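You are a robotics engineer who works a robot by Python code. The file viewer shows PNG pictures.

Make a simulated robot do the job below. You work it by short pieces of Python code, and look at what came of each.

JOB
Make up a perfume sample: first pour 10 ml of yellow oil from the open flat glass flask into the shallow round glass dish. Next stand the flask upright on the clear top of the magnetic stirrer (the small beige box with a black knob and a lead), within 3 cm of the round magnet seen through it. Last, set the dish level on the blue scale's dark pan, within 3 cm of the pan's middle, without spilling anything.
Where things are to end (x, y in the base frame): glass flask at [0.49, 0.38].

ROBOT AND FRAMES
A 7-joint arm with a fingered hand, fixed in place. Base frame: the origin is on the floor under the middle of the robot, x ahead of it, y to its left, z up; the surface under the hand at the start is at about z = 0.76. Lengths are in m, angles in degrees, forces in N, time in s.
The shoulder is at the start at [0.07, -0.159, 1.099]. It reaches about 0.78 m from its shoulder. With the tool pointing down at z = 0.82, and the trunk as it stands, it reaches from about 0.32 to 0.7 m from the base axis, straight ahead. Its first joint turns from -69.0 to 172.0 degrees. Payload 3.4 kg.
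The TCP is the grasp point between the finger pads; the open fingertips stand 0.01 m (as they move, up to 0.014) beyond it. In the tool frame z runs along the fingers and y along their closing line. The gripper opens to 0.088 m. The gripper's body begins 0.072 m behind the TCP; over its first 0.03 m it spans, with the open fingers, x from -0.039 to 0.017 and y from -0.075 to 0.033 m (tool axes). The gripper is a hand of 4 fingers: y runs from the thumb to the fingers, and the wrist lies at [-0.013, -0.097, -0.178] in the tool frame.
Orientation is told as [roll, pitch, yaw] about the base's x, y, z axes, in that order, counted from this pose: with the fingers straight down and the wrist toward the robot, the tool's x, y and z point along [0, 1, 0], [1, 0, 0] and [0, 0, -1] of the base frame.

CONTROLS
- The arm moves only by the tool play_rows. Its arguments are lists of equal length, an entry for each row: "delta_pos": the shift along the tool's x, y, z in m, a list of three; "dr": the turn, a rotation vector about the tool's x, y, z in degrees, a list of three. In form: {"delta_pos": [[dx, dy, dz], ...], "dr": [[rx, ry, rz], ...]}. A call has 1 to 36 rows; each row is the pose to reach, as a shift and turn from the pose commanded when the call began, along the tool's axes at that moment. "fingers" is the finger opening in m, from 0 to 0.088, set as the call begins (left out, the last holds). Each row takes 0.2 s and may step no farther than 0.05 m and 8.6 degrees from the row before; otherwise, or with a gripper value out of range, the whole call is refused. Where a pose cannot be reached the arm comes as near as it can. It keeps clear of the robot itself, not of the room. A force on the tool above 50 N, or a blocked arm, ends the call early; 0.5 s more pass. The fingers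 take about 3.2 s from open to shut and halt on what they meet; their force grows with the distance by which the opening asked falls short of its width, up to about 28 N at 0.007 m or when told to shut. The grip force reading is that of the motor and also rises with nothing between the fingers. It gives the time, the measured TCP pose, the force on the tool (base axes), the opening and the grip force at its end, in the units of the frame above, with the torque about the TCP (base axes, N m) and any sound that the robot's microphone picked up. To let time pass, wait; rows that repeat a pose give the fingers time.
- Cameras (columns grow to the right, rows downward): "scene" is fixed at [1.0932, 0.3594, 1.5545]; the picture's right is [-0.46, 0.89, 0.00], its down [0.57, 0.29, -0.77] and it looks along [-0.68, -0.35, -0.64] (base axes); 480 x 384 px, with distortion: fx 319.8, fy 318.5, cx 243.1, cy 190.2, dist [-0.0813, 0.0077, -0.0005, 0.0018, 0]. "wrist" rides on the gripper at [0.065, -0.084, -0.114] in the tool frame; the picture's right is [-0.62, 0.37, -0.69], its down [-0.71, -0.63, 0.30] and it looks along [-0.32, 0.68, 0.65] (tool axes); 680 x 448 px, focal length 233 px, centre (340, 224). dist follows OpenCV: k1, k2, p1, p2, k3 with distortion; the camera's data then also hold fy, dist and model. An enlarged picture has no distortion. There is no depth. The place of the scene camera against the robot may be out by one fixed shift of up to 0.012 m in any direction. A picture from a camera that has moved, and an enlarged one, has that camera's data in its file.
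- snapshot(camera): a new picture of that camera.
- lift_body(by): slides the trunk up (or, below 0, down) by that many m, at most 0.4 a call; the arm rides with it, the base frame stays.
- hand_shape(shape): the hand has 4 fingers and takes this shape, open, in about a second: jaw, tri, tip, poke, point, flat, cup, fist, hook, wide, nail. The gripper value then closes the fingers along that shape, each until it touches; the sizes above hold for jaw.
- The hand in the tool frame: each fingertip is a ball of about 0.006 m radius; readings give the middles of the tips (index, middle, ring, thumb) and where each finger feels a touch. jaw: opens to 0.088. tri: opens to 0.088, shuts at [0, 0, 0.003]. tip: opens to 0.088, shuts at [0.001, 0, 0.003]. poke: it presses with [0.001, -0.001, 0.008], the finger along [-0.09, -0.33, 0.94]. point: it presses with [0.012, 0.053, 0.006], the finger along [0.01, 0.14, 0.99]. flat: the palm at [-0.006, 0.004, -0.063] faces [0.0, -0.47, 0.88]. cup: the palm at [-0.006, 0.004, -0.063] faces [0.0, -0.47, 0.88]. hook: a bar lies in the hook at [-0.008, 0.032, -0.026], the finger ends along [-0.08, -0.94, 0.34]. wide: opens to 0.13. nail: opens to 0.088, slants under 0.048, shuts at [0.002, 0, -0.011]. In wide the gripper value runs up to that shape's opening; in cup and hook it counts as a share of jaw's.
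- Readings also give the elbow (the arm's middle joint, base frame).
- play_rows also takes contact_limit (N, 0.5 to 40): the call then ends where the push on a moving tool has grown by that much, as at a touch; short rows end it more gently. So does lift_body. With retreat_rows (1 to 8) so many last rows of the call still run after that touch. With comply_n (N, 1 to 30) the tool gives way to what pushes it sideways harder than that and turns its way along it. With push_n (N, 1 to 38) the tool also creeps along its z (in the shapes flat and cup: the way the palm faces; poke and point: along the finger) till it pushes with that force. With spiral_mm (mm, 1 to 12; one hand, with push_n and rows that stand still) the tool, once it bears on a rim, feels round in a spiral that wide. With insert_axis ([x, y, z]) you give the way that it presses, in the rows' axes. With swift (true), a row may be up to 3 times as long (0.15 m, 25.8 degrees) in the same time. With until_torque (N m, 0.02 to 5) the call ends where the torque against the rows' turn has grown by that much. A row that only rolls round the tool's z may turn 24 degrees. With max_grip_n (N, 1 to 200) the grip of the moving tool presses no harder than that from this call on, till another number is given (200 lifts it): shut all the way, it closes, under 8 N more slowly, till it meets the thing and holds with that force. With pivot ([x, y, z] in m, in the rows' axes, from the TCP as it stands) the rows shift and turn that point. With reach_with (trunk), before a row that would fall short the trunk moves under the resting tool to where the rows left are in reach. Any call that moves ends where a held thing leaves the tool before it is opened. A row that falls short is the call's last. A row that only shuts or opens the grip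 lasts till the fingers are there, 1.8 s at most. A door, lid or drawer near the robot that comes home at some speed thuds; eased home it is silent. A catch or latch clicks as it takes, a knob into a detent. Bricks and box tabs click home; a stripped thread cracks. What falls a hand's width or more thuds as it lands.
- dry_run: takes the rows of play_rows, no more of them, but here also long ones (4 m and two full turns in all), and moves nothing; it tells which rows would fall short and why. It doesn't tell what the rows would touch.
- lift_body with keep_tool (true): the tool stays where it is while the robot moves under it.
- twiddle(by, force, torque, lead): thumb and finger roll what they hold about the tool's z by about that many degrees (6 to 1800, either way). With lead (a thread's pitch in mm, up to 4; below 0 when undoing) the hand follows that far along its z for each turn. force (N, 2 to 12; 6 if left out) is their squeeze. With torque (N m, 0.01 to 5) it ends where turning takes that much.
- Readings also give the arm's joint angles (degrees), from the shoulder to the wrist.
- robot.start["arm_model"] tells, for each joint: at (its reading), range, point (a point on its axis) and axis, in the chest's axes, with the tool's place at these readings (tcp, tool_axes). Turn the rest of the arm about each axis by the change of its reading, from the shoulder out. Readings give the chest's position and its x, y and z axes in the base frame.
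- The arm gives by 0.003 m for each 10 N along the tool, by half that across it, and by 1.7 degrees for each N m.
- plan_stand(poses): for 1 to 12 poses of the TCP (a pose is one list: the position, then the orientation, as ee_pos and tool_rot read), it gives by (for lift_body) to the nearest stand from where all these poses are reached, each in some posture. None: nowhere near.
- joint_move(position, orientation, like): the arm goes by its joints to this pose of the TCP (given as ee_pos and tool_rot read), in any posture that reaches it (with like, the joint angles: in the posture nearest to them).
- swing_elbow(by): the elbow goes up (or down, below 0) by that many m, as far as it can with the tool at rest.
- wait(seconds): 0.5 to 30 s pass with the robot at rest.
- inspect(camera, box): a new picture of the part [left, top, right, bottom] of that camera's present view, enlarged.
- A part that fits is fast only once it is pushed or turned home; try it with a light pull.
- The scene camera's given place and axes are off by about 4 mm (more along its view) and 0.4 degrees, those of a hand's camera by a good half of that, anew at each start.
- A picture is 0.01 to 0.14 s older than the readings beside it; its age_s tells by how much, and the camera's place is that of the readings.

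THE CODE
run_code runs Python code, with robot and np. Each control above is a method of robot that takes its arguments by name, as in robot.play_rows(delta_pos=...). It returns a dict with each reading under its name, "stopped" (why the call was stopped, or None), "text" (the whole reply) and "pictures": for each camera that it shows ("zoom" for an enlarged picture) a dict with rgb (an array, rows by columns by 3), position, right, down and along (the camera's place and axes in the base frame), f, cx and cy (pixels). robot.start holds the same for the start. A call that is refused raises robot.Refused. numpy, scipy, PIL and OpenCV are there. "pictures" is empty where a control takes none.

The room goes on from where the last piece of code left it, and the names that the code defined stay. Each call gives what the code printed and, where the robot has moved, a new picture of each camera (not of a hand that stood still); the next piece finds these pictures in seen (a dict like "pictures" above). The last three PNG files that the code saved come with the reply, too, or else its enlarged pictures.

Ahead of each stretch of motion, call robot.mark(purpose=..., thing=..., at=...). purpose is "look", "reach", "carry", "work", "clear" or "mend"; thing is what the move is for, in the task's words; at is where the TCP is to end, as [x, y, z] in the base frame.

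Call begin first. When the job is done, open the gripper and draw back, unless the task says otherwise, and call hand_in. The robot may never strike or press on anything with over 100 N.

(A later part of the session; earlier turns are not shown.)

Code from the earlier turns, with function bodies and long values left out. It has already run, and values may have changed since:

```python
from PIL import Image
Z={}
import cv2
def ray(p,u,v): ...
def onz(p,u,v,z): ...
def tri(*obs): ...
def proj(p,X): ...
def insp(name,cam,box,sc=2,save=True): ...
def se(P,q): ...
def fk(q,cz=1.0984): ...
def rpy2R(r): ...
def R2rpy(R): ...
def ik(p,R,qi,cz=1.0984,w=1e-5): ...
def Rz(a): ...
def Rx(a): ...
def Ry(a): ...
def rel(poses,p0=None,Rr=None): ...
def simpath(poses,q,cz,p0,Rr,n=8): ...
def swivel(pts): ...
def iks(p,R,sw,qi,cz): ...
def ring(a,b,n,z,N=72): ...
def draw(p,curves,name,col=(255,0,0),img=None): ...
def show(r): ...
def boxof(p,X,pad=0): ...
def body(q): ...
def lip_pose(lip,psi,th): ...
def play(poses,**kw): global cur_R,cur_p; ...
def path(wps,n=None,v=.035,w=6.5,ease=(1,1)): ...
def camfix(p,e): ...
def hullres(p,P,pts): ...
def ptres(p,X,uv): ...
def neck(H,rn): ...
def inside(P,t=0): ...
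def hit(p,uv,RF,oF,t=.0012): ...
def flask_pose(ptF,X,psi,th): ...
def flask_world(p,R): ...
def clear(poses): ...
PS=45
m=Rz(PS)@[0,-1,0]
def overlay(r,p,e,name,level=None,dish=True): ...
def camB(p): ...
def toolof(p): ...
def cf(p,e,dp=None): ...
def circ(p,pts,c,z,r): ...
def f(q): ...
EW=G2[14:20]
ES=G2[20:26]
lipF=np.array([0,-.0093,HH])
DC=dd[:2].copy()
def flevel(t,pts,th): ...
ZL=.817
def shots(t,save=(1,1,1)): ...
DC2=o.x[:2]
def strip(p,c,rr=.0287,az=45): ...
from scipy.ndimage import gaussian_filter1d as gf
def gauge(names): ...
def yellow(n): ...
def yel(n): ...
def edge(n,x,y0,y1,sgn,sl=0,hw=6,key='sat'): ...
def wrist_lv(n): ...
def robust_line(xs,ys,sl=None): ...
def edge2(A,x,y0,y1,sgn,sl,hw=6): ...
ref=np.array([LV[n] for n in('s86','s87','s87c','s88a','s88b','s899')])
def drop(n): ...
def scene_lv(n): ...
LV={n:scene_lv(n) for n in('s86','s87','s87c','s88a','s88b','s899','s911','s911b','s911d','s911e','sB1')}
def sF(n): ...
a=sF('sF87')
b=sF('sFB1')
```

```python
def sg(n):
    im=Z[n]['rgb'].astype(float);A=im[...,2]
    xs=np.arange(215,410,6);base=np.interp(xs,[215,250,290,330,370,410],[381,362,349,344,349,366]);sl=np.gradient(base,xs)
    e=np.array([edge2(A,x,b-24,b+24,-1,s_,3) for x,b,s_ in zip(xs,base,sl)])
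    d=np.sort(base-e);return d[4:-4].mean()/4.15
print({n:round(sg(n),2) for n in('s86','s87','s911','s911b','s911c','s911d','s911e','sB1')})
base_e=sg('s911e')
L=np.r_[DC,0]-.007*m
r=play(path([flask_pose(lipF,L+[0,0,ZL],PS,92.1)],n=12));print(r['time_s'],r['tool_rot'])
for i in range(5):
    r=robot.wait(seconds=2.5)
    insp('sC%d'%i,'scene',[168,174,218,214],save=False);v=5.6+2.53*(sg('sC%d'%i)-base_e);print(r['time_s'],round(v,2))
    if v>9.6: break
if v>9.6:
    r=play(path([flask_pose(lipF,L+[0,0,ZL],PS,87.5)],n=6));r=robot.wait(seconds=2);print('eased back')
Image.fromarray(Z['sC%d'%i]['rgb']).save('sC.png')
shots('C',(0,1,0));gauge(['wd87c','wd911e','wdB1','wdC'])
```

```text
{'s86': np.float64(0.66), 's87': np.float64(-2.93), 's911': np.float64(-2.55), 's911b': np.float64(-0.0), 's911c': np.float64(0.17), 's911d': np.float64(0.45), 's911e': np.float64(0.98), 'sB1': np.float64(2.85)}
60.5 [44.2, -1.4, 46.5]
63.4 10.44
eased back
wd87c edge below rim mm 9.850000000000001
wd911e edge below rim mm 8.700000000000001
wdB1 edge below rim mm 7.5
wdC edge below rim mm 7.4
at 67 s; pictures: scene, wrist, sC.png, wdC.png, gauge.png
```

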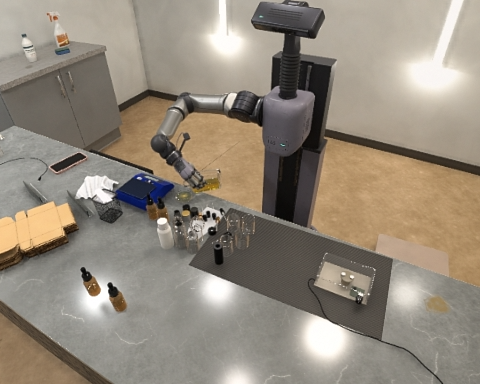

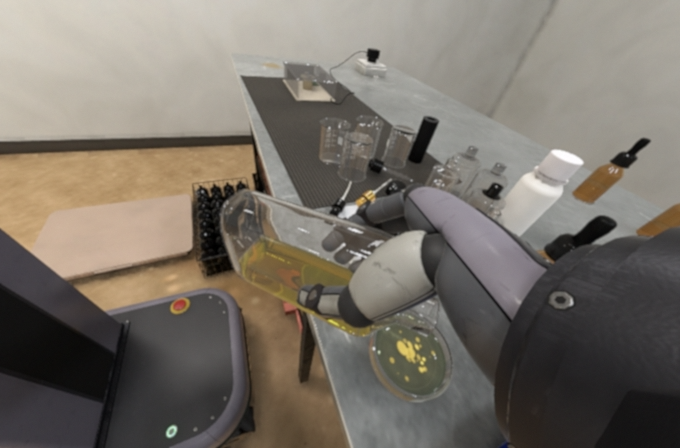

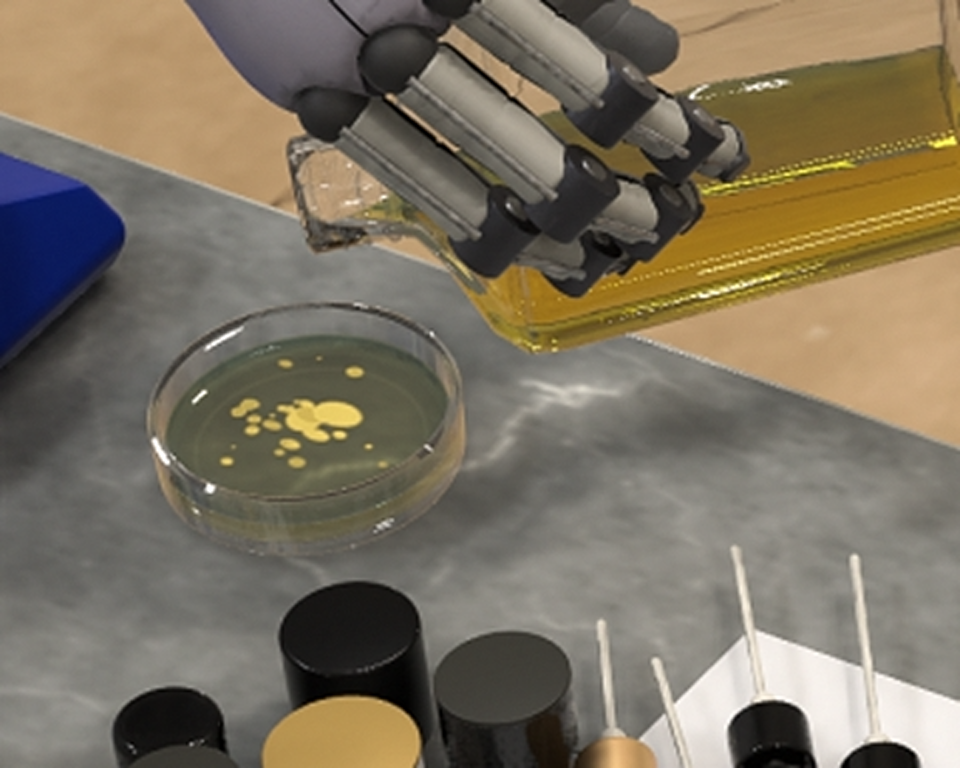

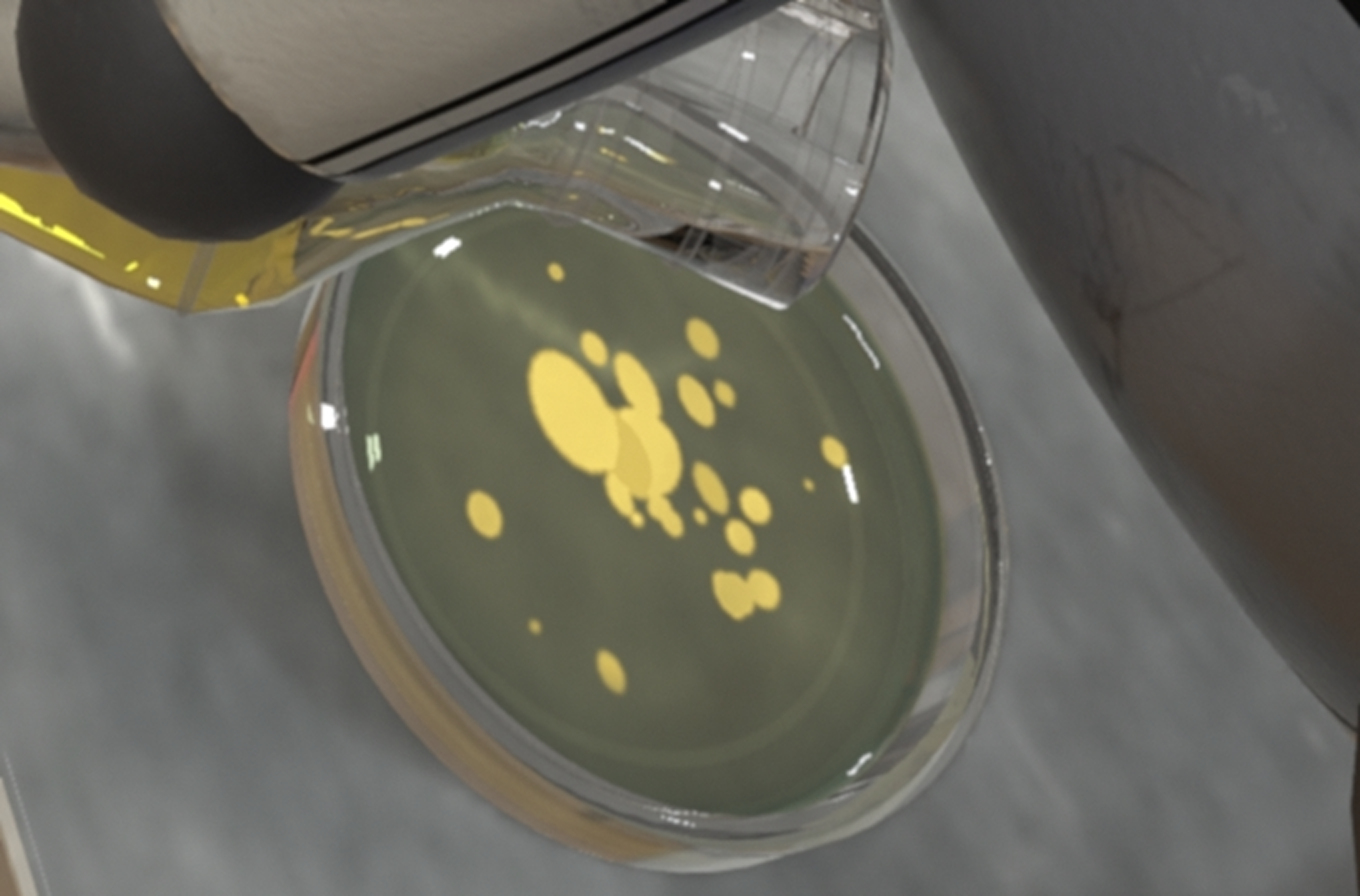

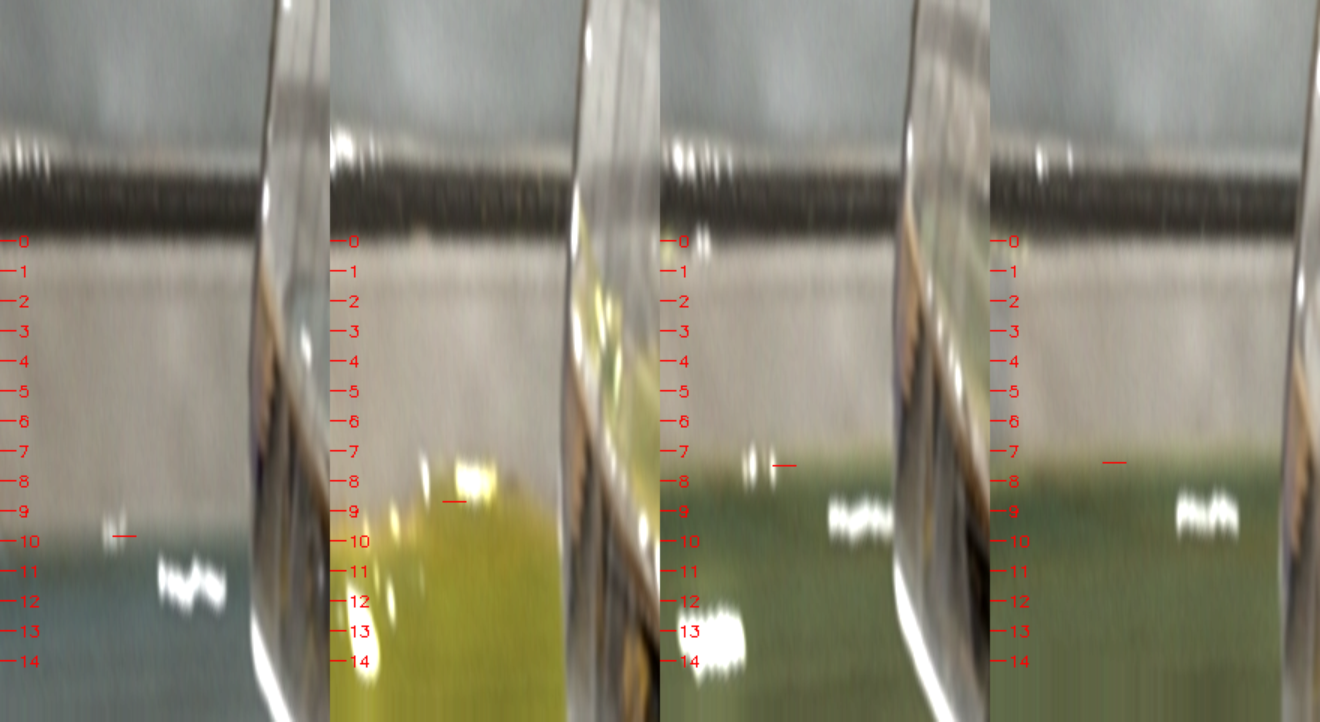

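```python
def dyn(n):
    c=np.median(Z[n]['rgb'][440:470,330:400].reshape(-1,3).astype(float),0);return (c[1]-c[2])/c[1]
print({n:round(dyn(n),2) for n in('s911b','s911e','sB1','sC0')})
thr=(dyn('s911e')+dyn('sB1'))/2+.03
TH=92.4
r=play(path([flask_pose(lipF,L+[0,0,ZL],PS,TH)],n=10));print(r['time_s'],r['tool_rot']);t0=r['time_s']
done=False
for i in range(8):
    r=robot.wait(seconds=1.5);n='sD%d'%i
    insp(n,'scene',[168,174,218,214],save=False);d=dyn(n)
    v=5.6+2.53*(sg(n)-(base_e if d>thr else 2.85));print(r['time_s'],round(d,2),round(v,2))
    if v>9.6: done=True;break
    if d<thr and i>=1: break
if done:
    r=play(path([flask_pose(lipF,L+[0,0,ZL],PS,87.5)],n=6));r=robot.wait(seconds=2);print('eased back')
    shots('D',(0,1,0));gauge(['wd87c','wdB1','wdD'])
Image.fromarray(Z[n]['rgb']).save('sC.png')
```

```text
{'s911b': np.float64(0.45), 's911e': np.float64(0.48), 'sB1': np.float64(0.23), 'sC0': np.float64(0.23)}
69.5 [44.6, -1.4, 46.5]
71.4 0.23 5.92
72.9 0.23 5.9
at 73 s; pictures: scene, wrist, sC.png
```

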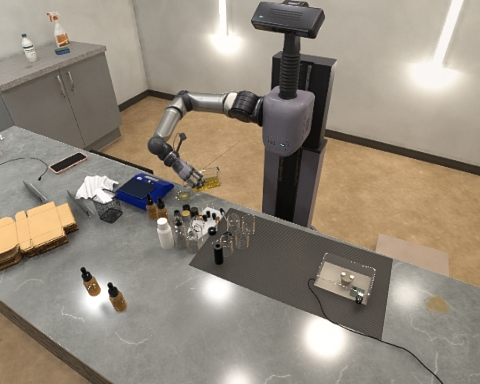

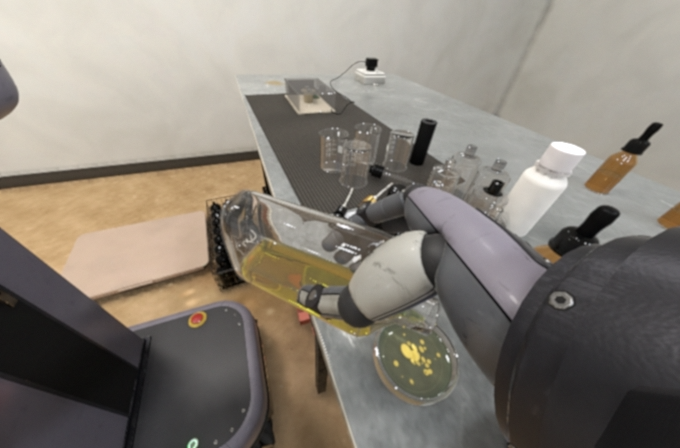

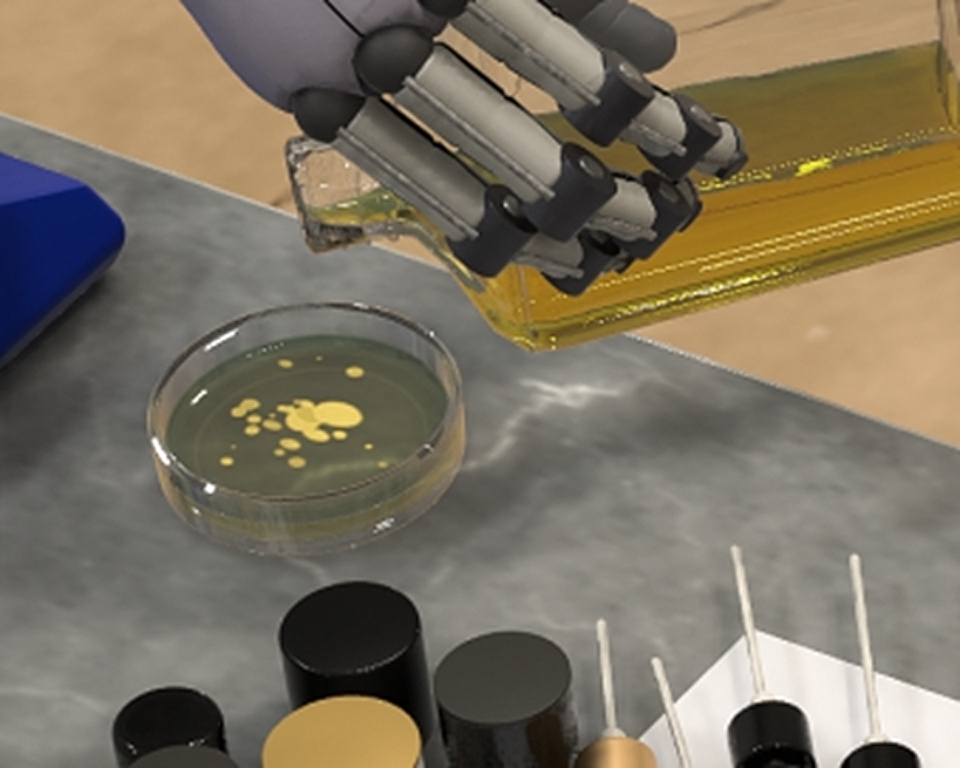

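```python
def watch(tag,N=8,stop=9.5,dt=1.5):
    global r
    done=False
    for i in range(N):
        r=robot.wait(seconds=dt);n='s%s%d'%(tag,i)
        insp(n,'scene',[168,174,218,214],save=False);d=dyn(n)
        v=5.6+2.53*(sg(n)-(base_e if d>thr else 2.85));print(r['time_s'],round(d,2),round(v,2))
        if v>stop: done=True;break
        if d<thr and i>=1: break
    Image.fromarray(Z[n]['rgb']).save('sC.png')
    if done:
        r=play(path([flask_pose(lipF,L+[0,0,ZL],PS,87.5)],n=6));r=robot.wait(seconds=2);print('eased back')
        shots(tag,(0,1,0));gauge(['wd87c','wdB1','wd'+tag])
watch('E')
```

```text
74.4 0.23 5.93
75.9 0.23 5.91
at 76 s; pictures: scene, wrist, sC.png
```

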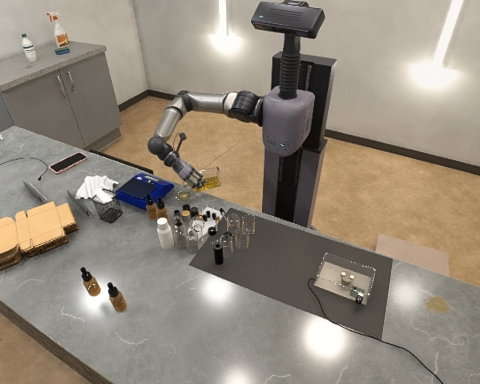

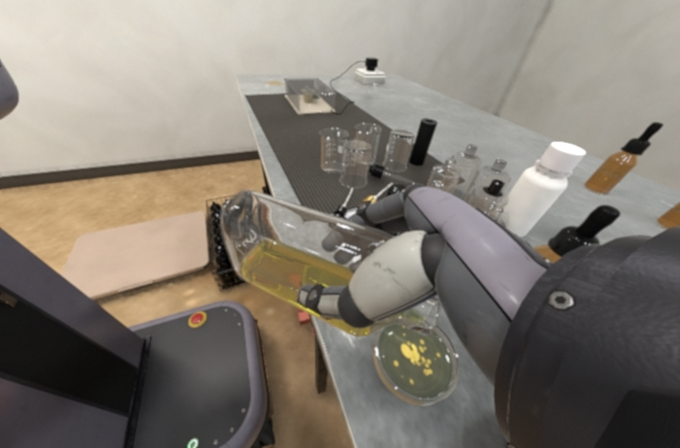

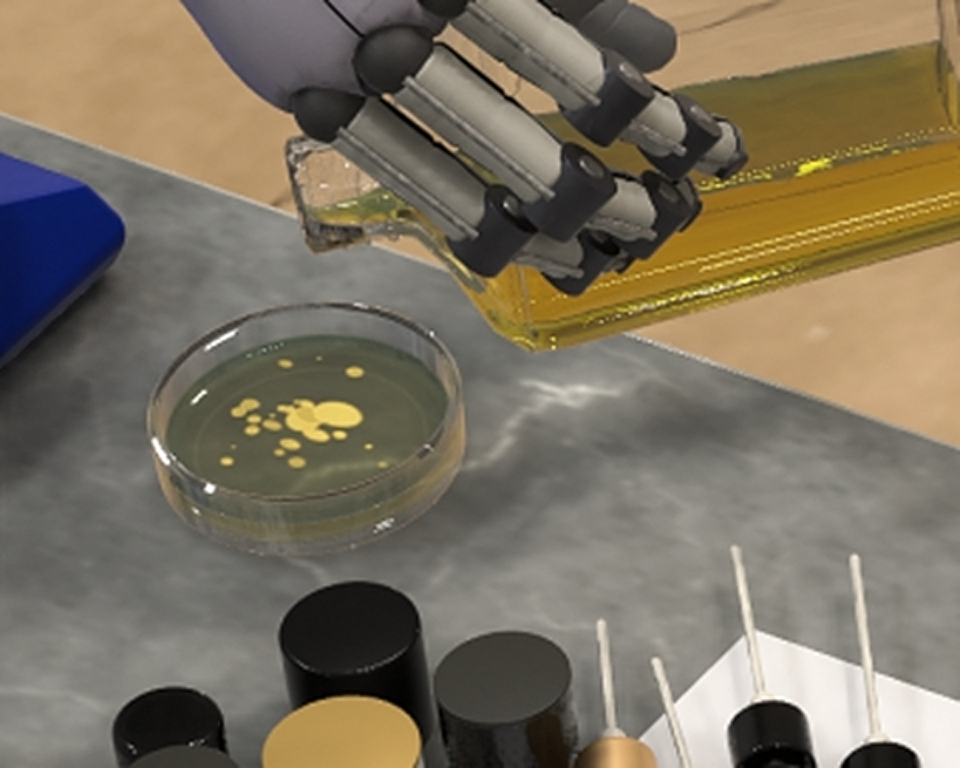

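```python
TH=92.75
r=play(path([flask_pose(lipF,L+[0,0,ZL],PS,TH)],n=2));print(r['time_s'],r['tool_rot'])
watch('F',N=10,stop=9.4,dt=1.0)
```

```text
76.7 [45.2, -1.6, 46.5]
78.0 0.54 9.35
79.8 0.42 10.42
eased back
wd87c edge below rim mm 9.850000000000001
wdB1 edge below rim mm 7.5
wdF edge below rim mm 6.8500000000000005
at 85 s; pictures: scene, wrist, sC.png, wdF.png, gauge.png
```

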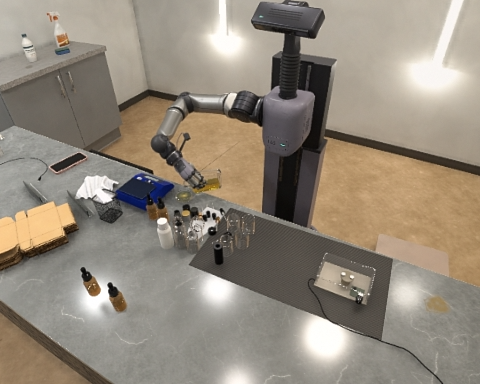

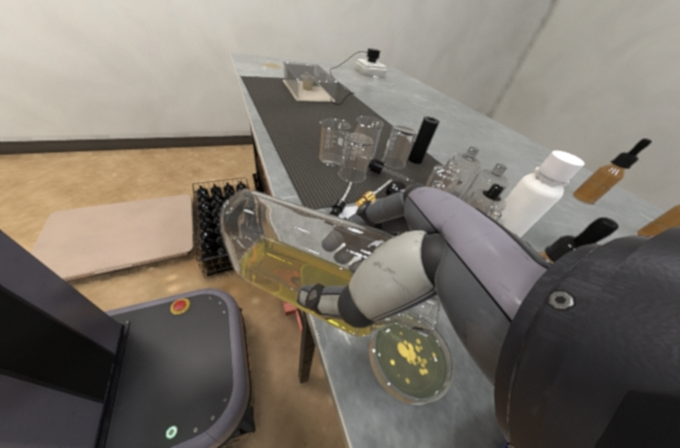

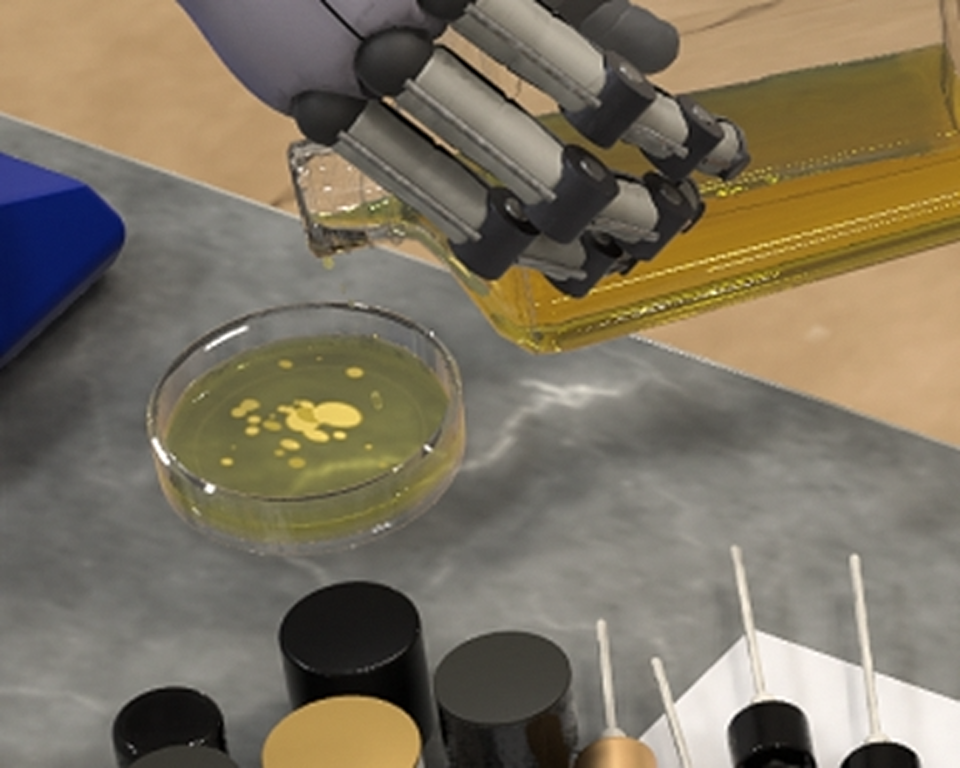

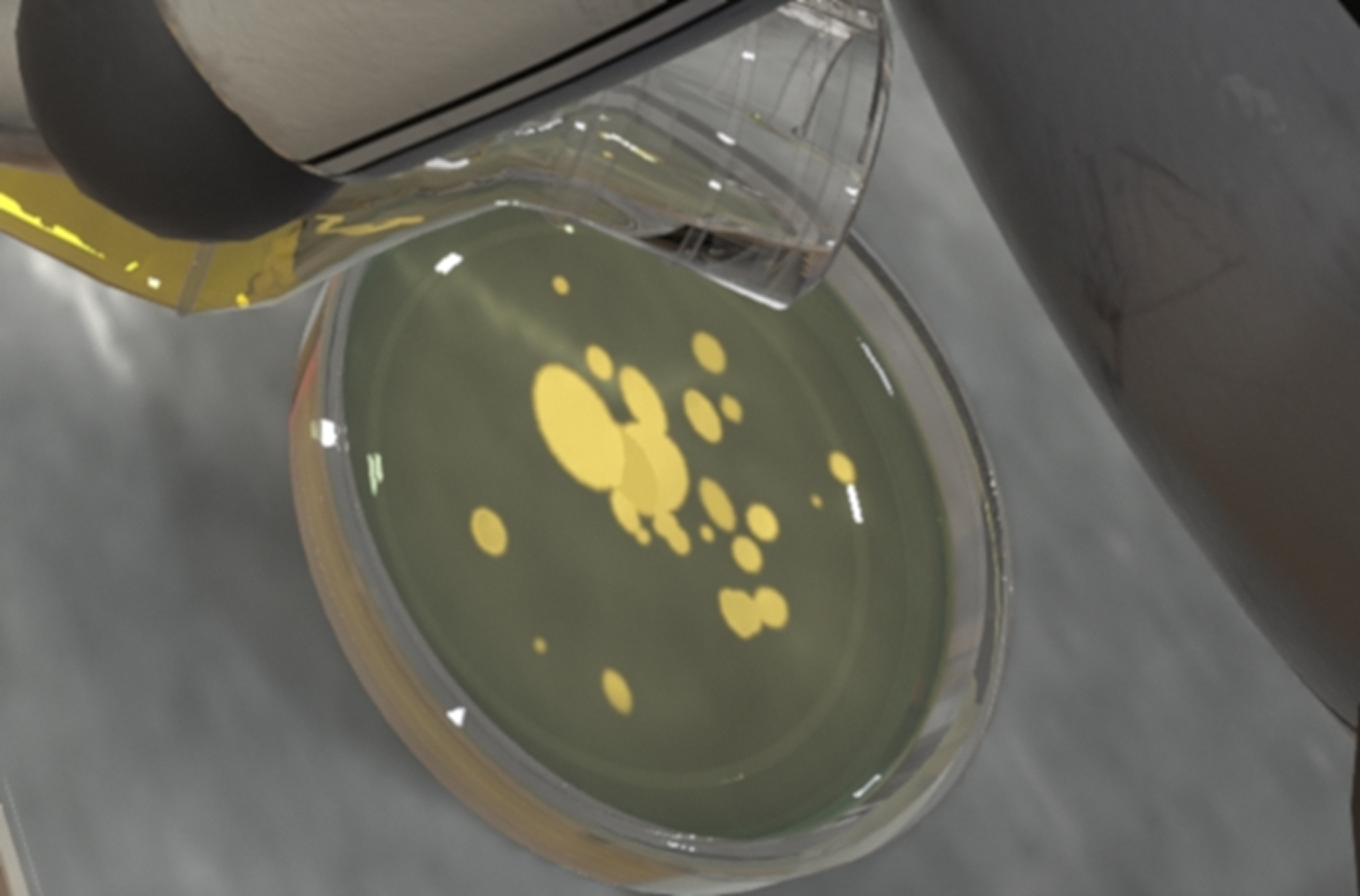

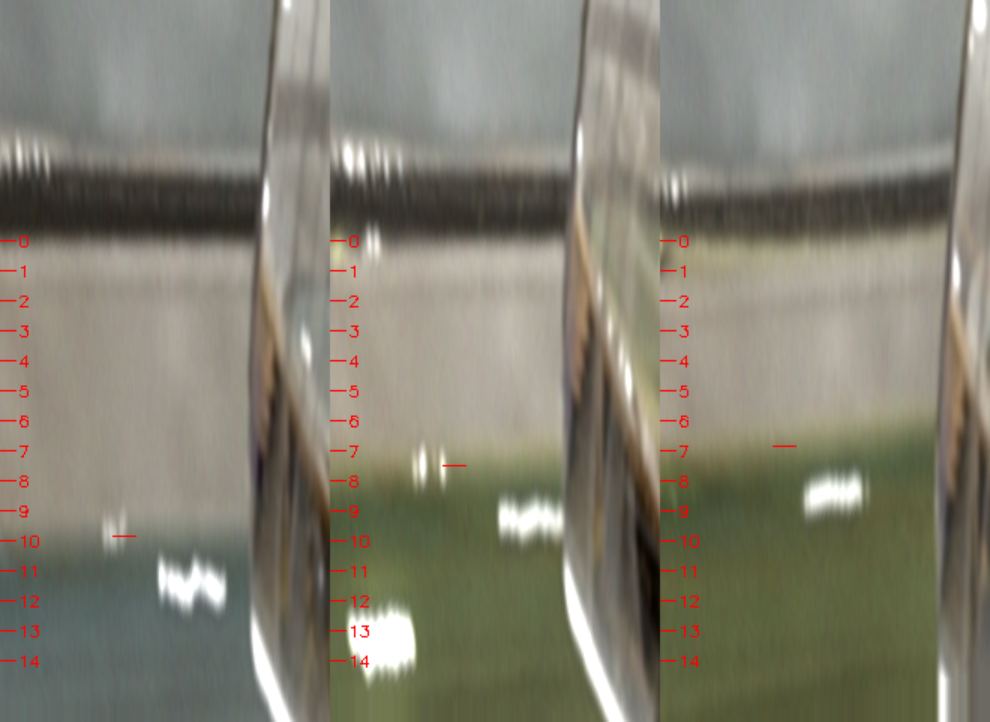

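```python
print({n:round(sg(n),2) for n in('s86','s87c','s88b','s899','sB1','sC','sE1','sF0','sF1','sF')})
insp('sFF','scene',[178,168,228,208]);c=sF('sFF');print((c-sF('sF87'))/4.05)
def onplane(n,u,v):
    o,d=ray(camfix(Z[n],ES),u,v);nn_=Rz(PS)[:,0];X=o+d*((np.r_[DC2,0]-o)@nn_)/(d@nn_);return round((X-np.r_[DC2,0])@m,4),round(X[2],4)
print([onplane('sF1',*uv) for uv in[(312,245),(330,262),(345,290),(376,400)]],[onplane('s911b',*uv) for uv in[(295,255),(252,460)]])
insp('wchk','wrist',[300,290,500,440]);
```

```text
{'s86': np.float64(0.66), 's87c': np.float64(0.68), 's88b': np.float64(0.68), 's899': np.float64(0.71), 'sB1': np.float64(2.85), 'sC': np.float64(2.87), 'sE1': np.float64(2.97), 'sF0': np.float64(2.46), 'sF1': np.float64(2.88), 'sF': np.float64(3.83)}
sFF top [-0.1    97.2756] 0.14488349164244396 far 173.35157621183936 near 283.0311043330781
sF87 top [ -0.1083 103.1917] 0.13347199334946228 far 164.88571670861145 near 271.37719143232306
[2.0903 2.8775]
[(np.float64(-0.0064), np.float64(0.8122)), (np.float64(-0.0093), np.float64(0.8072)), (np.float64(-0.0114), np.float64(0.7996)), (np.float64(-0.0142), np.float64(0.7705))] [(np.float64(-0.0029), np.float64(0.8105)), (np.float64(0.0116), np.float64(0.7616))]
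at 85 s; pictures: sFF.png, wchk.png
```

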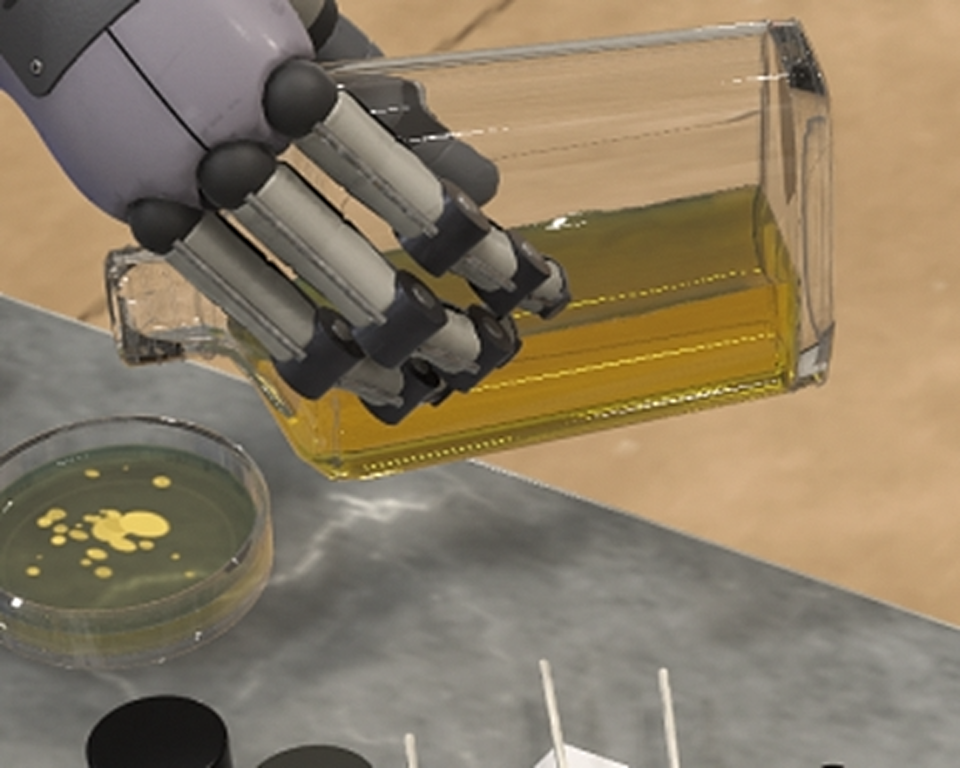

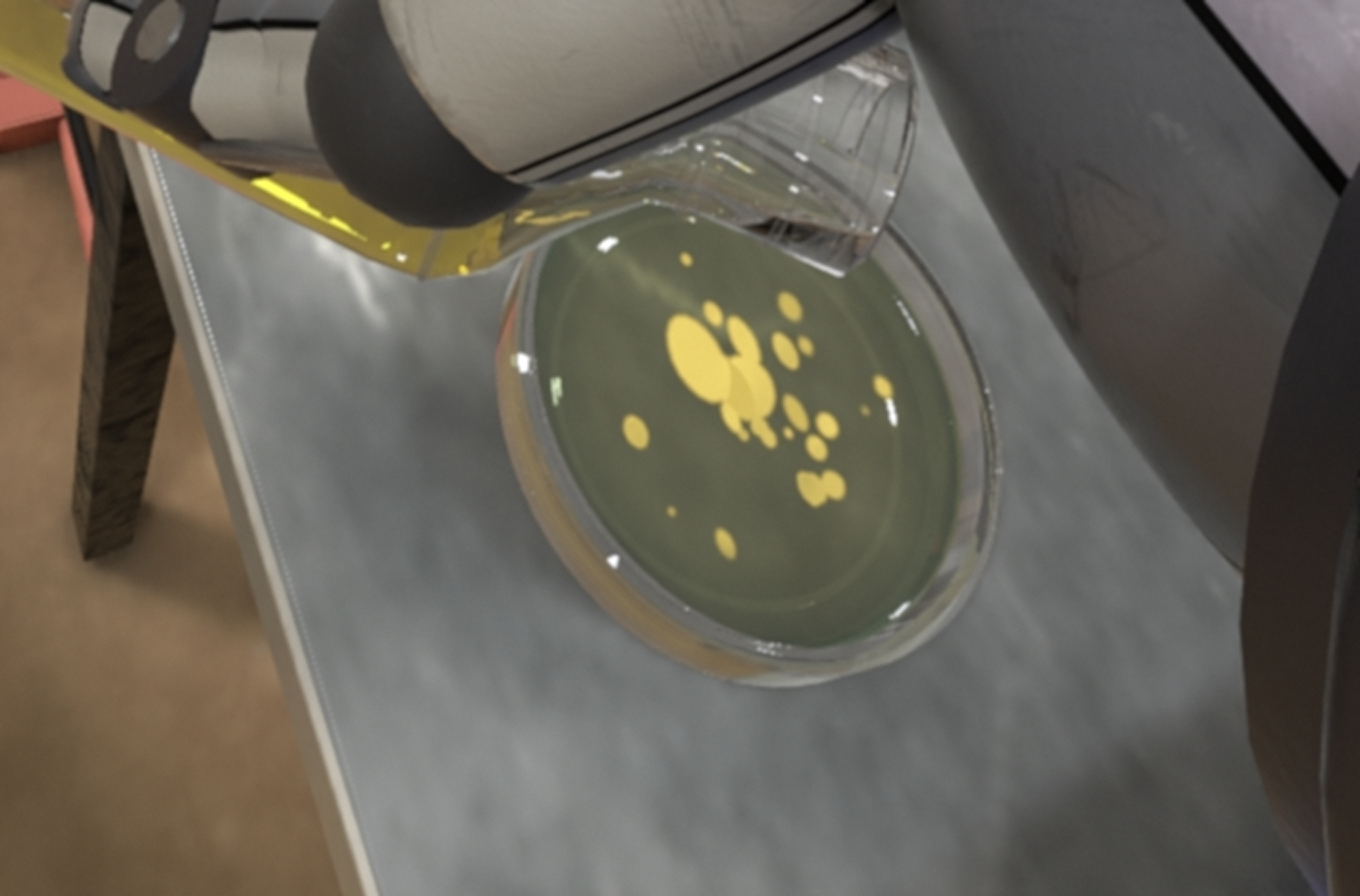

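```python
L=np.r_[DC,0]-.002*m
TH=93.15
r=play(path([flask_pose(lipF,L+[0,0,ZL],PS,TH)],n=10));print(r['time_s'],r['tool_rot'])
flow=0
for i in range(9):
    r=robot.wait(seconds=.8);n='sG%d'%i
    insp(n,'scene',[168,174,218,214],save=False);d=dyn(n);s_=sg(n);print(r['time_s'],round(d,2),round(s_,2))
    if d>.33:
        flow+=1
        if (s_>3.6 and flow>=2) or flow>=5: break
    elif s_>4.4: break
    elif i%2==1 and TH<93.6:
        TH+=.25;r=play(path([flask_pose(lipF,L+[0,0,ZL],PS,TH)],n=2));print('more',r['tool_rot'])
Image.fromarray(Z[n]['rgb']).save('sC.png')
r=play(path([flask_pose(lipF,L+[0,0,ZL],PS,87.5)],n=6));r=robot.wait(seconds=2)
shots('G',(0,1,0));gauge(['wd87c','wdB1','wdF','wdG']);print(sg('sG'),dyn('sG'))
```

```text
87.3 [45.5, -1.5, 46.6]
88.5 0.26 3.87
89.4 0.26 4.1
more [45.9, -1.7, 46.5]
91.5 0.56 4.1
93.2 0.58 4.26
wd87c edge below rim mm 9.850000000000001
wdB1 edge below rim mm 7.5
wdF edge below rim mm 6.8500000000000005
wdG edge below rim mm 7.050000000000001
3.8795180722891565 0.2653061224489796
at 98 s; pictures: scene, wrist, sC.png, wdG.png, gauge.png
```

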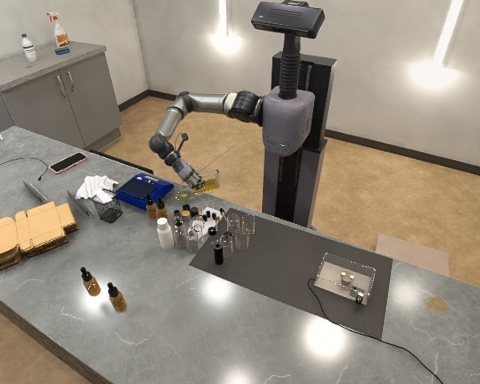

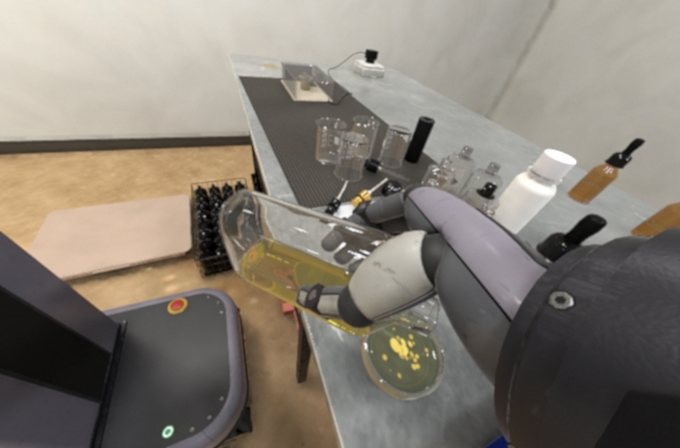

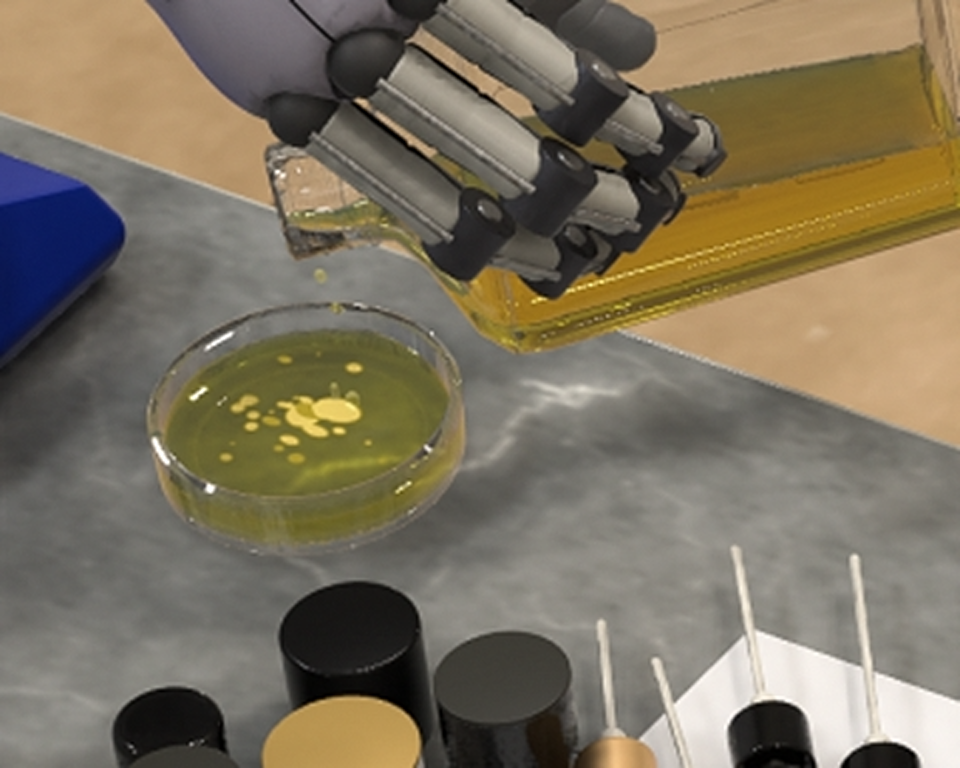

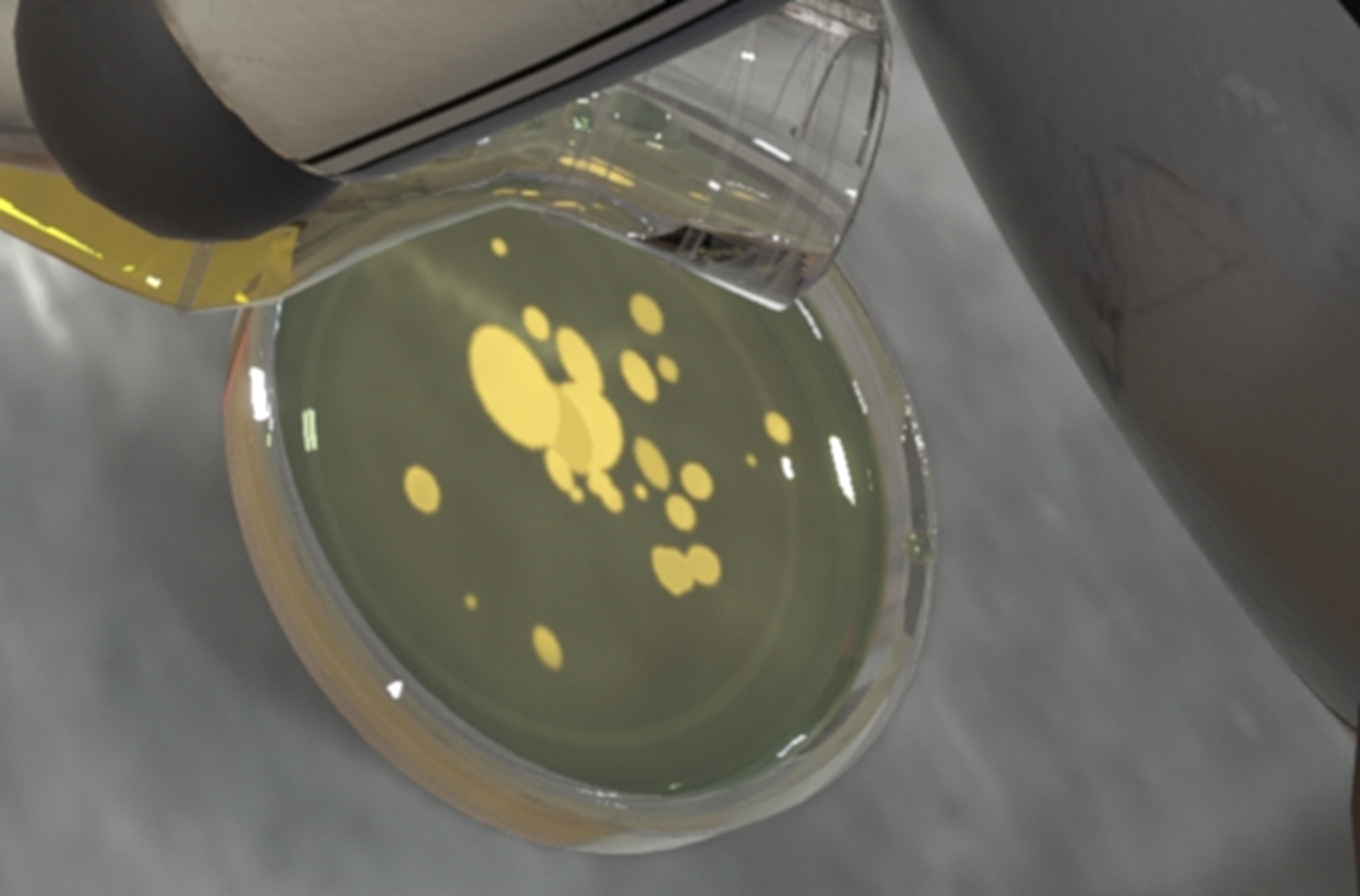

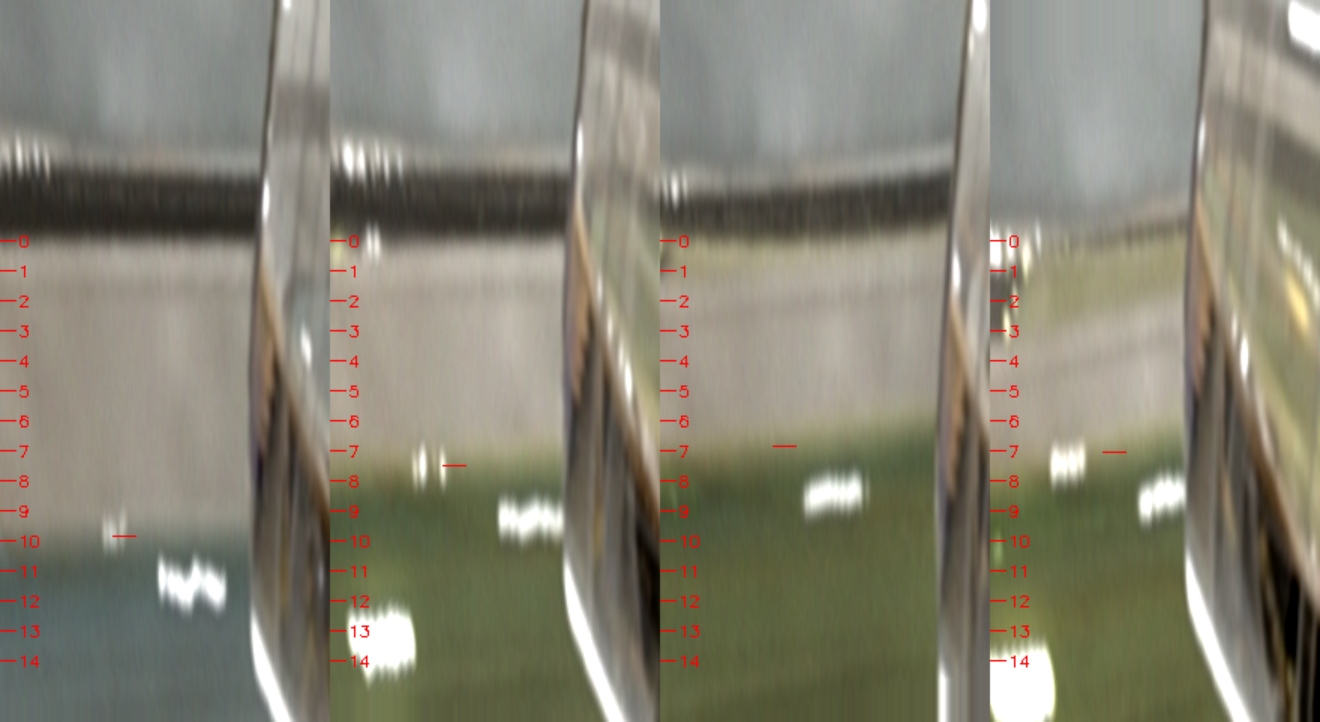

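```python
insp('sFG','scene',[178,168,228,208],save=False);print((sF('sFG')-sF('sF87'))/4.05)
ims=[cv2.resize(Z[n]['rgb'][280:580,120:500],None,fx=2.2,fy=2.2,interpolation=cv2.INTER_CUBIC) for n in('s87c','sB1','sF','sG')]
Image.fromarray(np.vstack([np.hstack(ims[:2]),np.hstack(ims[2:])])).save('cmp2.png')
def sg2(n,c):
    im=Z[n]['rgb'].astype(float);A=im[...,0]
    xs=np.arange(250,380,6);base=np.interp(xs,[215,250,290,330,370,410],[381,362,349,344,349,366]);sl=np.gradient(base,xs)
    e=np.array([edge2(A,x,b-c*4.15-9,b-c*4.15+9,-1,s_,3) for x,b,s_ in zip(xs,base,sl)])
    return np.median(base-e)/4.15
print({n:round(sg2(n,c),2) for n,c in(('s87c',.5),('sB1',2.7),('sF',3.7),('sG',4.6))})
p=camfix(Z['sG'],ES);X=np.array([.37,-.277,.767]);print('px/mm',np.diff(proj(p,[X,X+[0,0,.001]]),axis=0))
```

```text
sFG top [-0.1007 97.6308] 0.13966560694780808 far 174.99612156691103 near 283.18592488237226
sF87 top [ -0.1083 103.1917] 0.13347199334946228 far 164.88571670861145 near 271.37719143232306
[2.4964 2.9157]
{'s87c': np.float64(0.5), 'sB1': np.float64(2.55), 'sF': np.float64(3.61), 'sG': np.float64(4.87)}
px/mm [[-0.6062 -3.7906]]
at 98 s; pictures: cmp2.png
```

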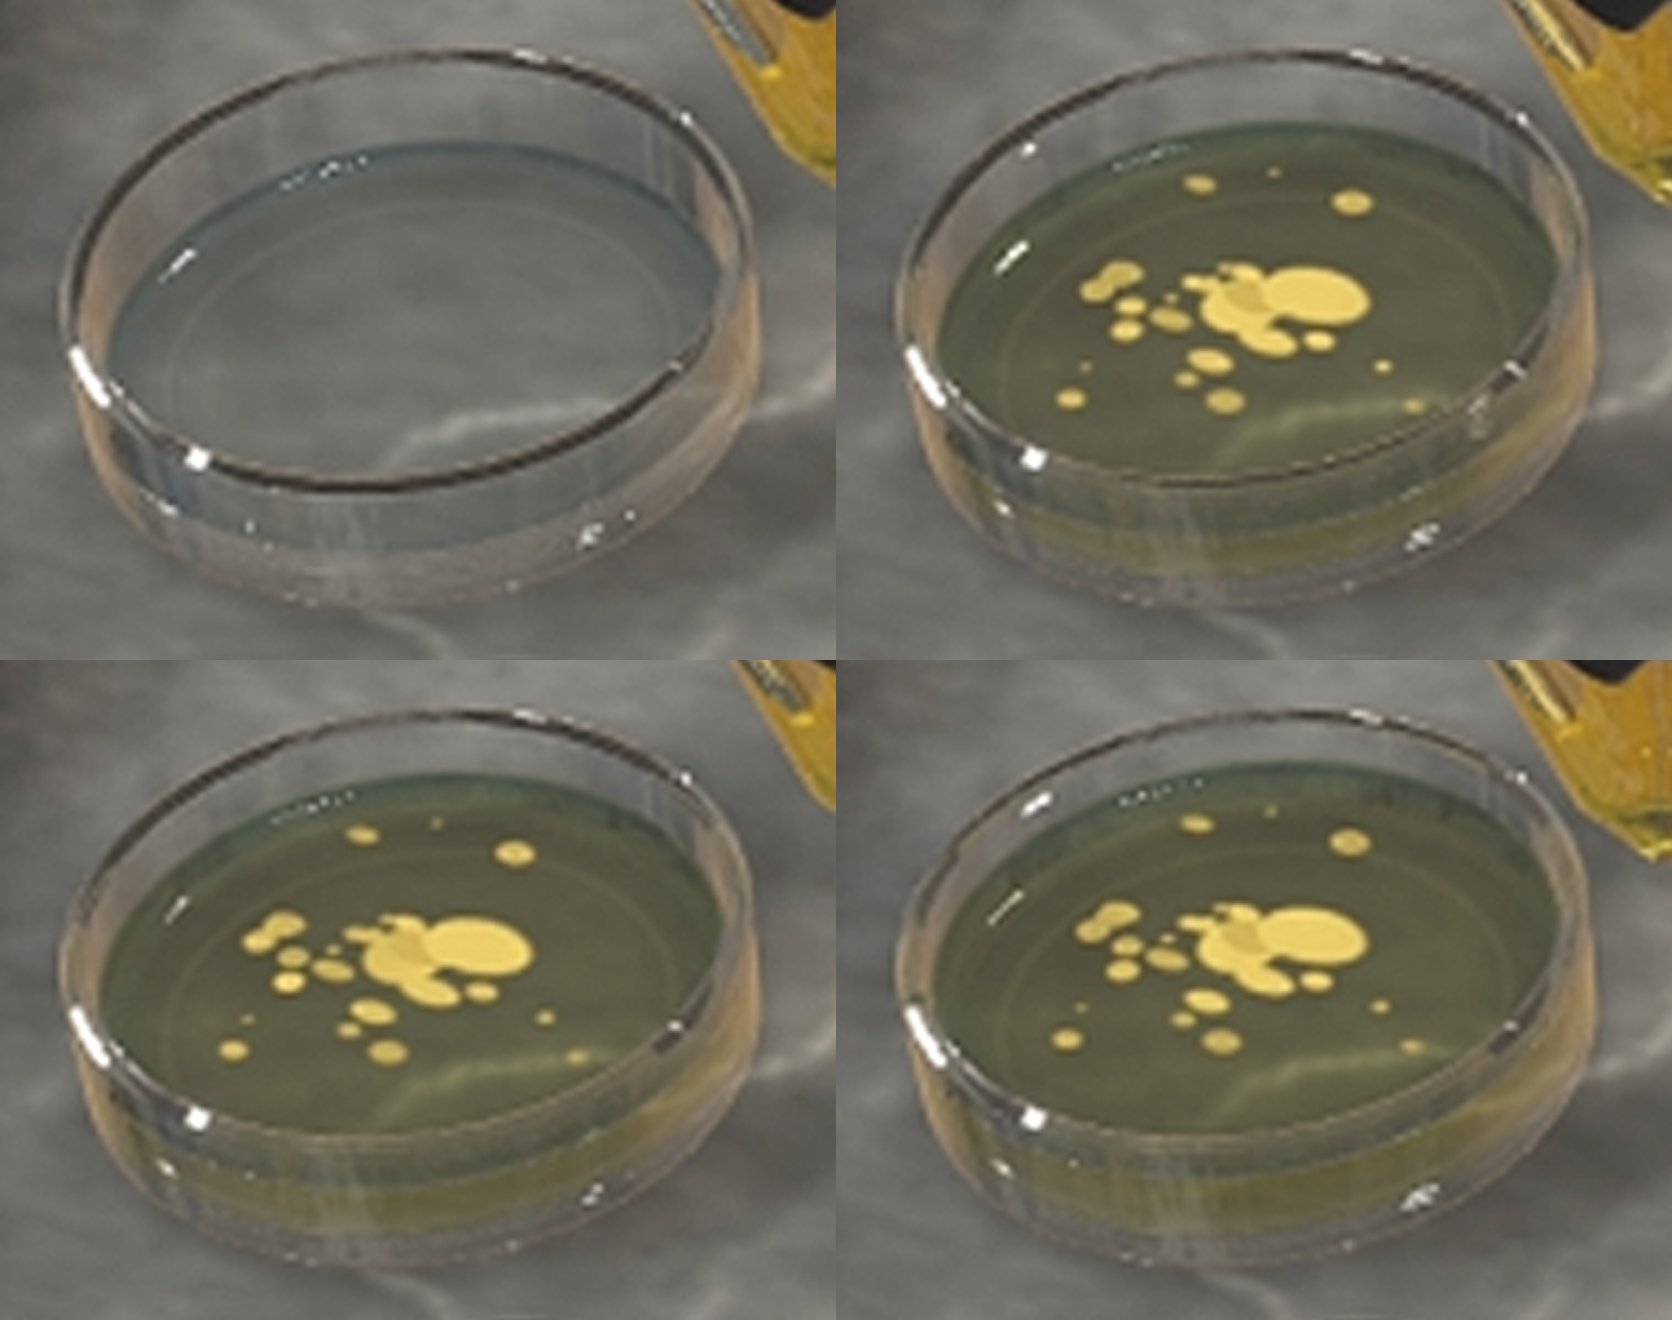

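```python
a=camfix(Z['w_stir2'],EW);b=camfix(Z['s_stir'],ES)
for u,v in(((510,397),(127,48)),((958,486),(77,177)),((340,148),(410,148)),((742,241),(377,292)),((640,372),(227,168)),((609,328),(276,187))):print(tri((a,*u),(b,*v)))
insp('w_tall','wrist',[290,90,600,250]);insp('s_tall','scene',[150,195,270,275]);
```

```text
(array([0.4471, 0.3012, 0.8092]), [0.0003, 0.0003])
(array([0.5353, 0.3017, 0.8095]), [0.0004, 0.0004])
(array([0.446 , 0.4414, 0.8106]), [0.0001, 0.0001])
(array([0.5341, 0.4417, 0.8109]), [0.0002, 0.0002])
(array([0.4907, 0.3649, 0.8015]), [0.0003, 0.0003])
(array([0.4909, 0.3887, 0.802 ]), [0.0005, 0.0005])
at 98 s; pictures: w_tall.png, s_tall.png
```

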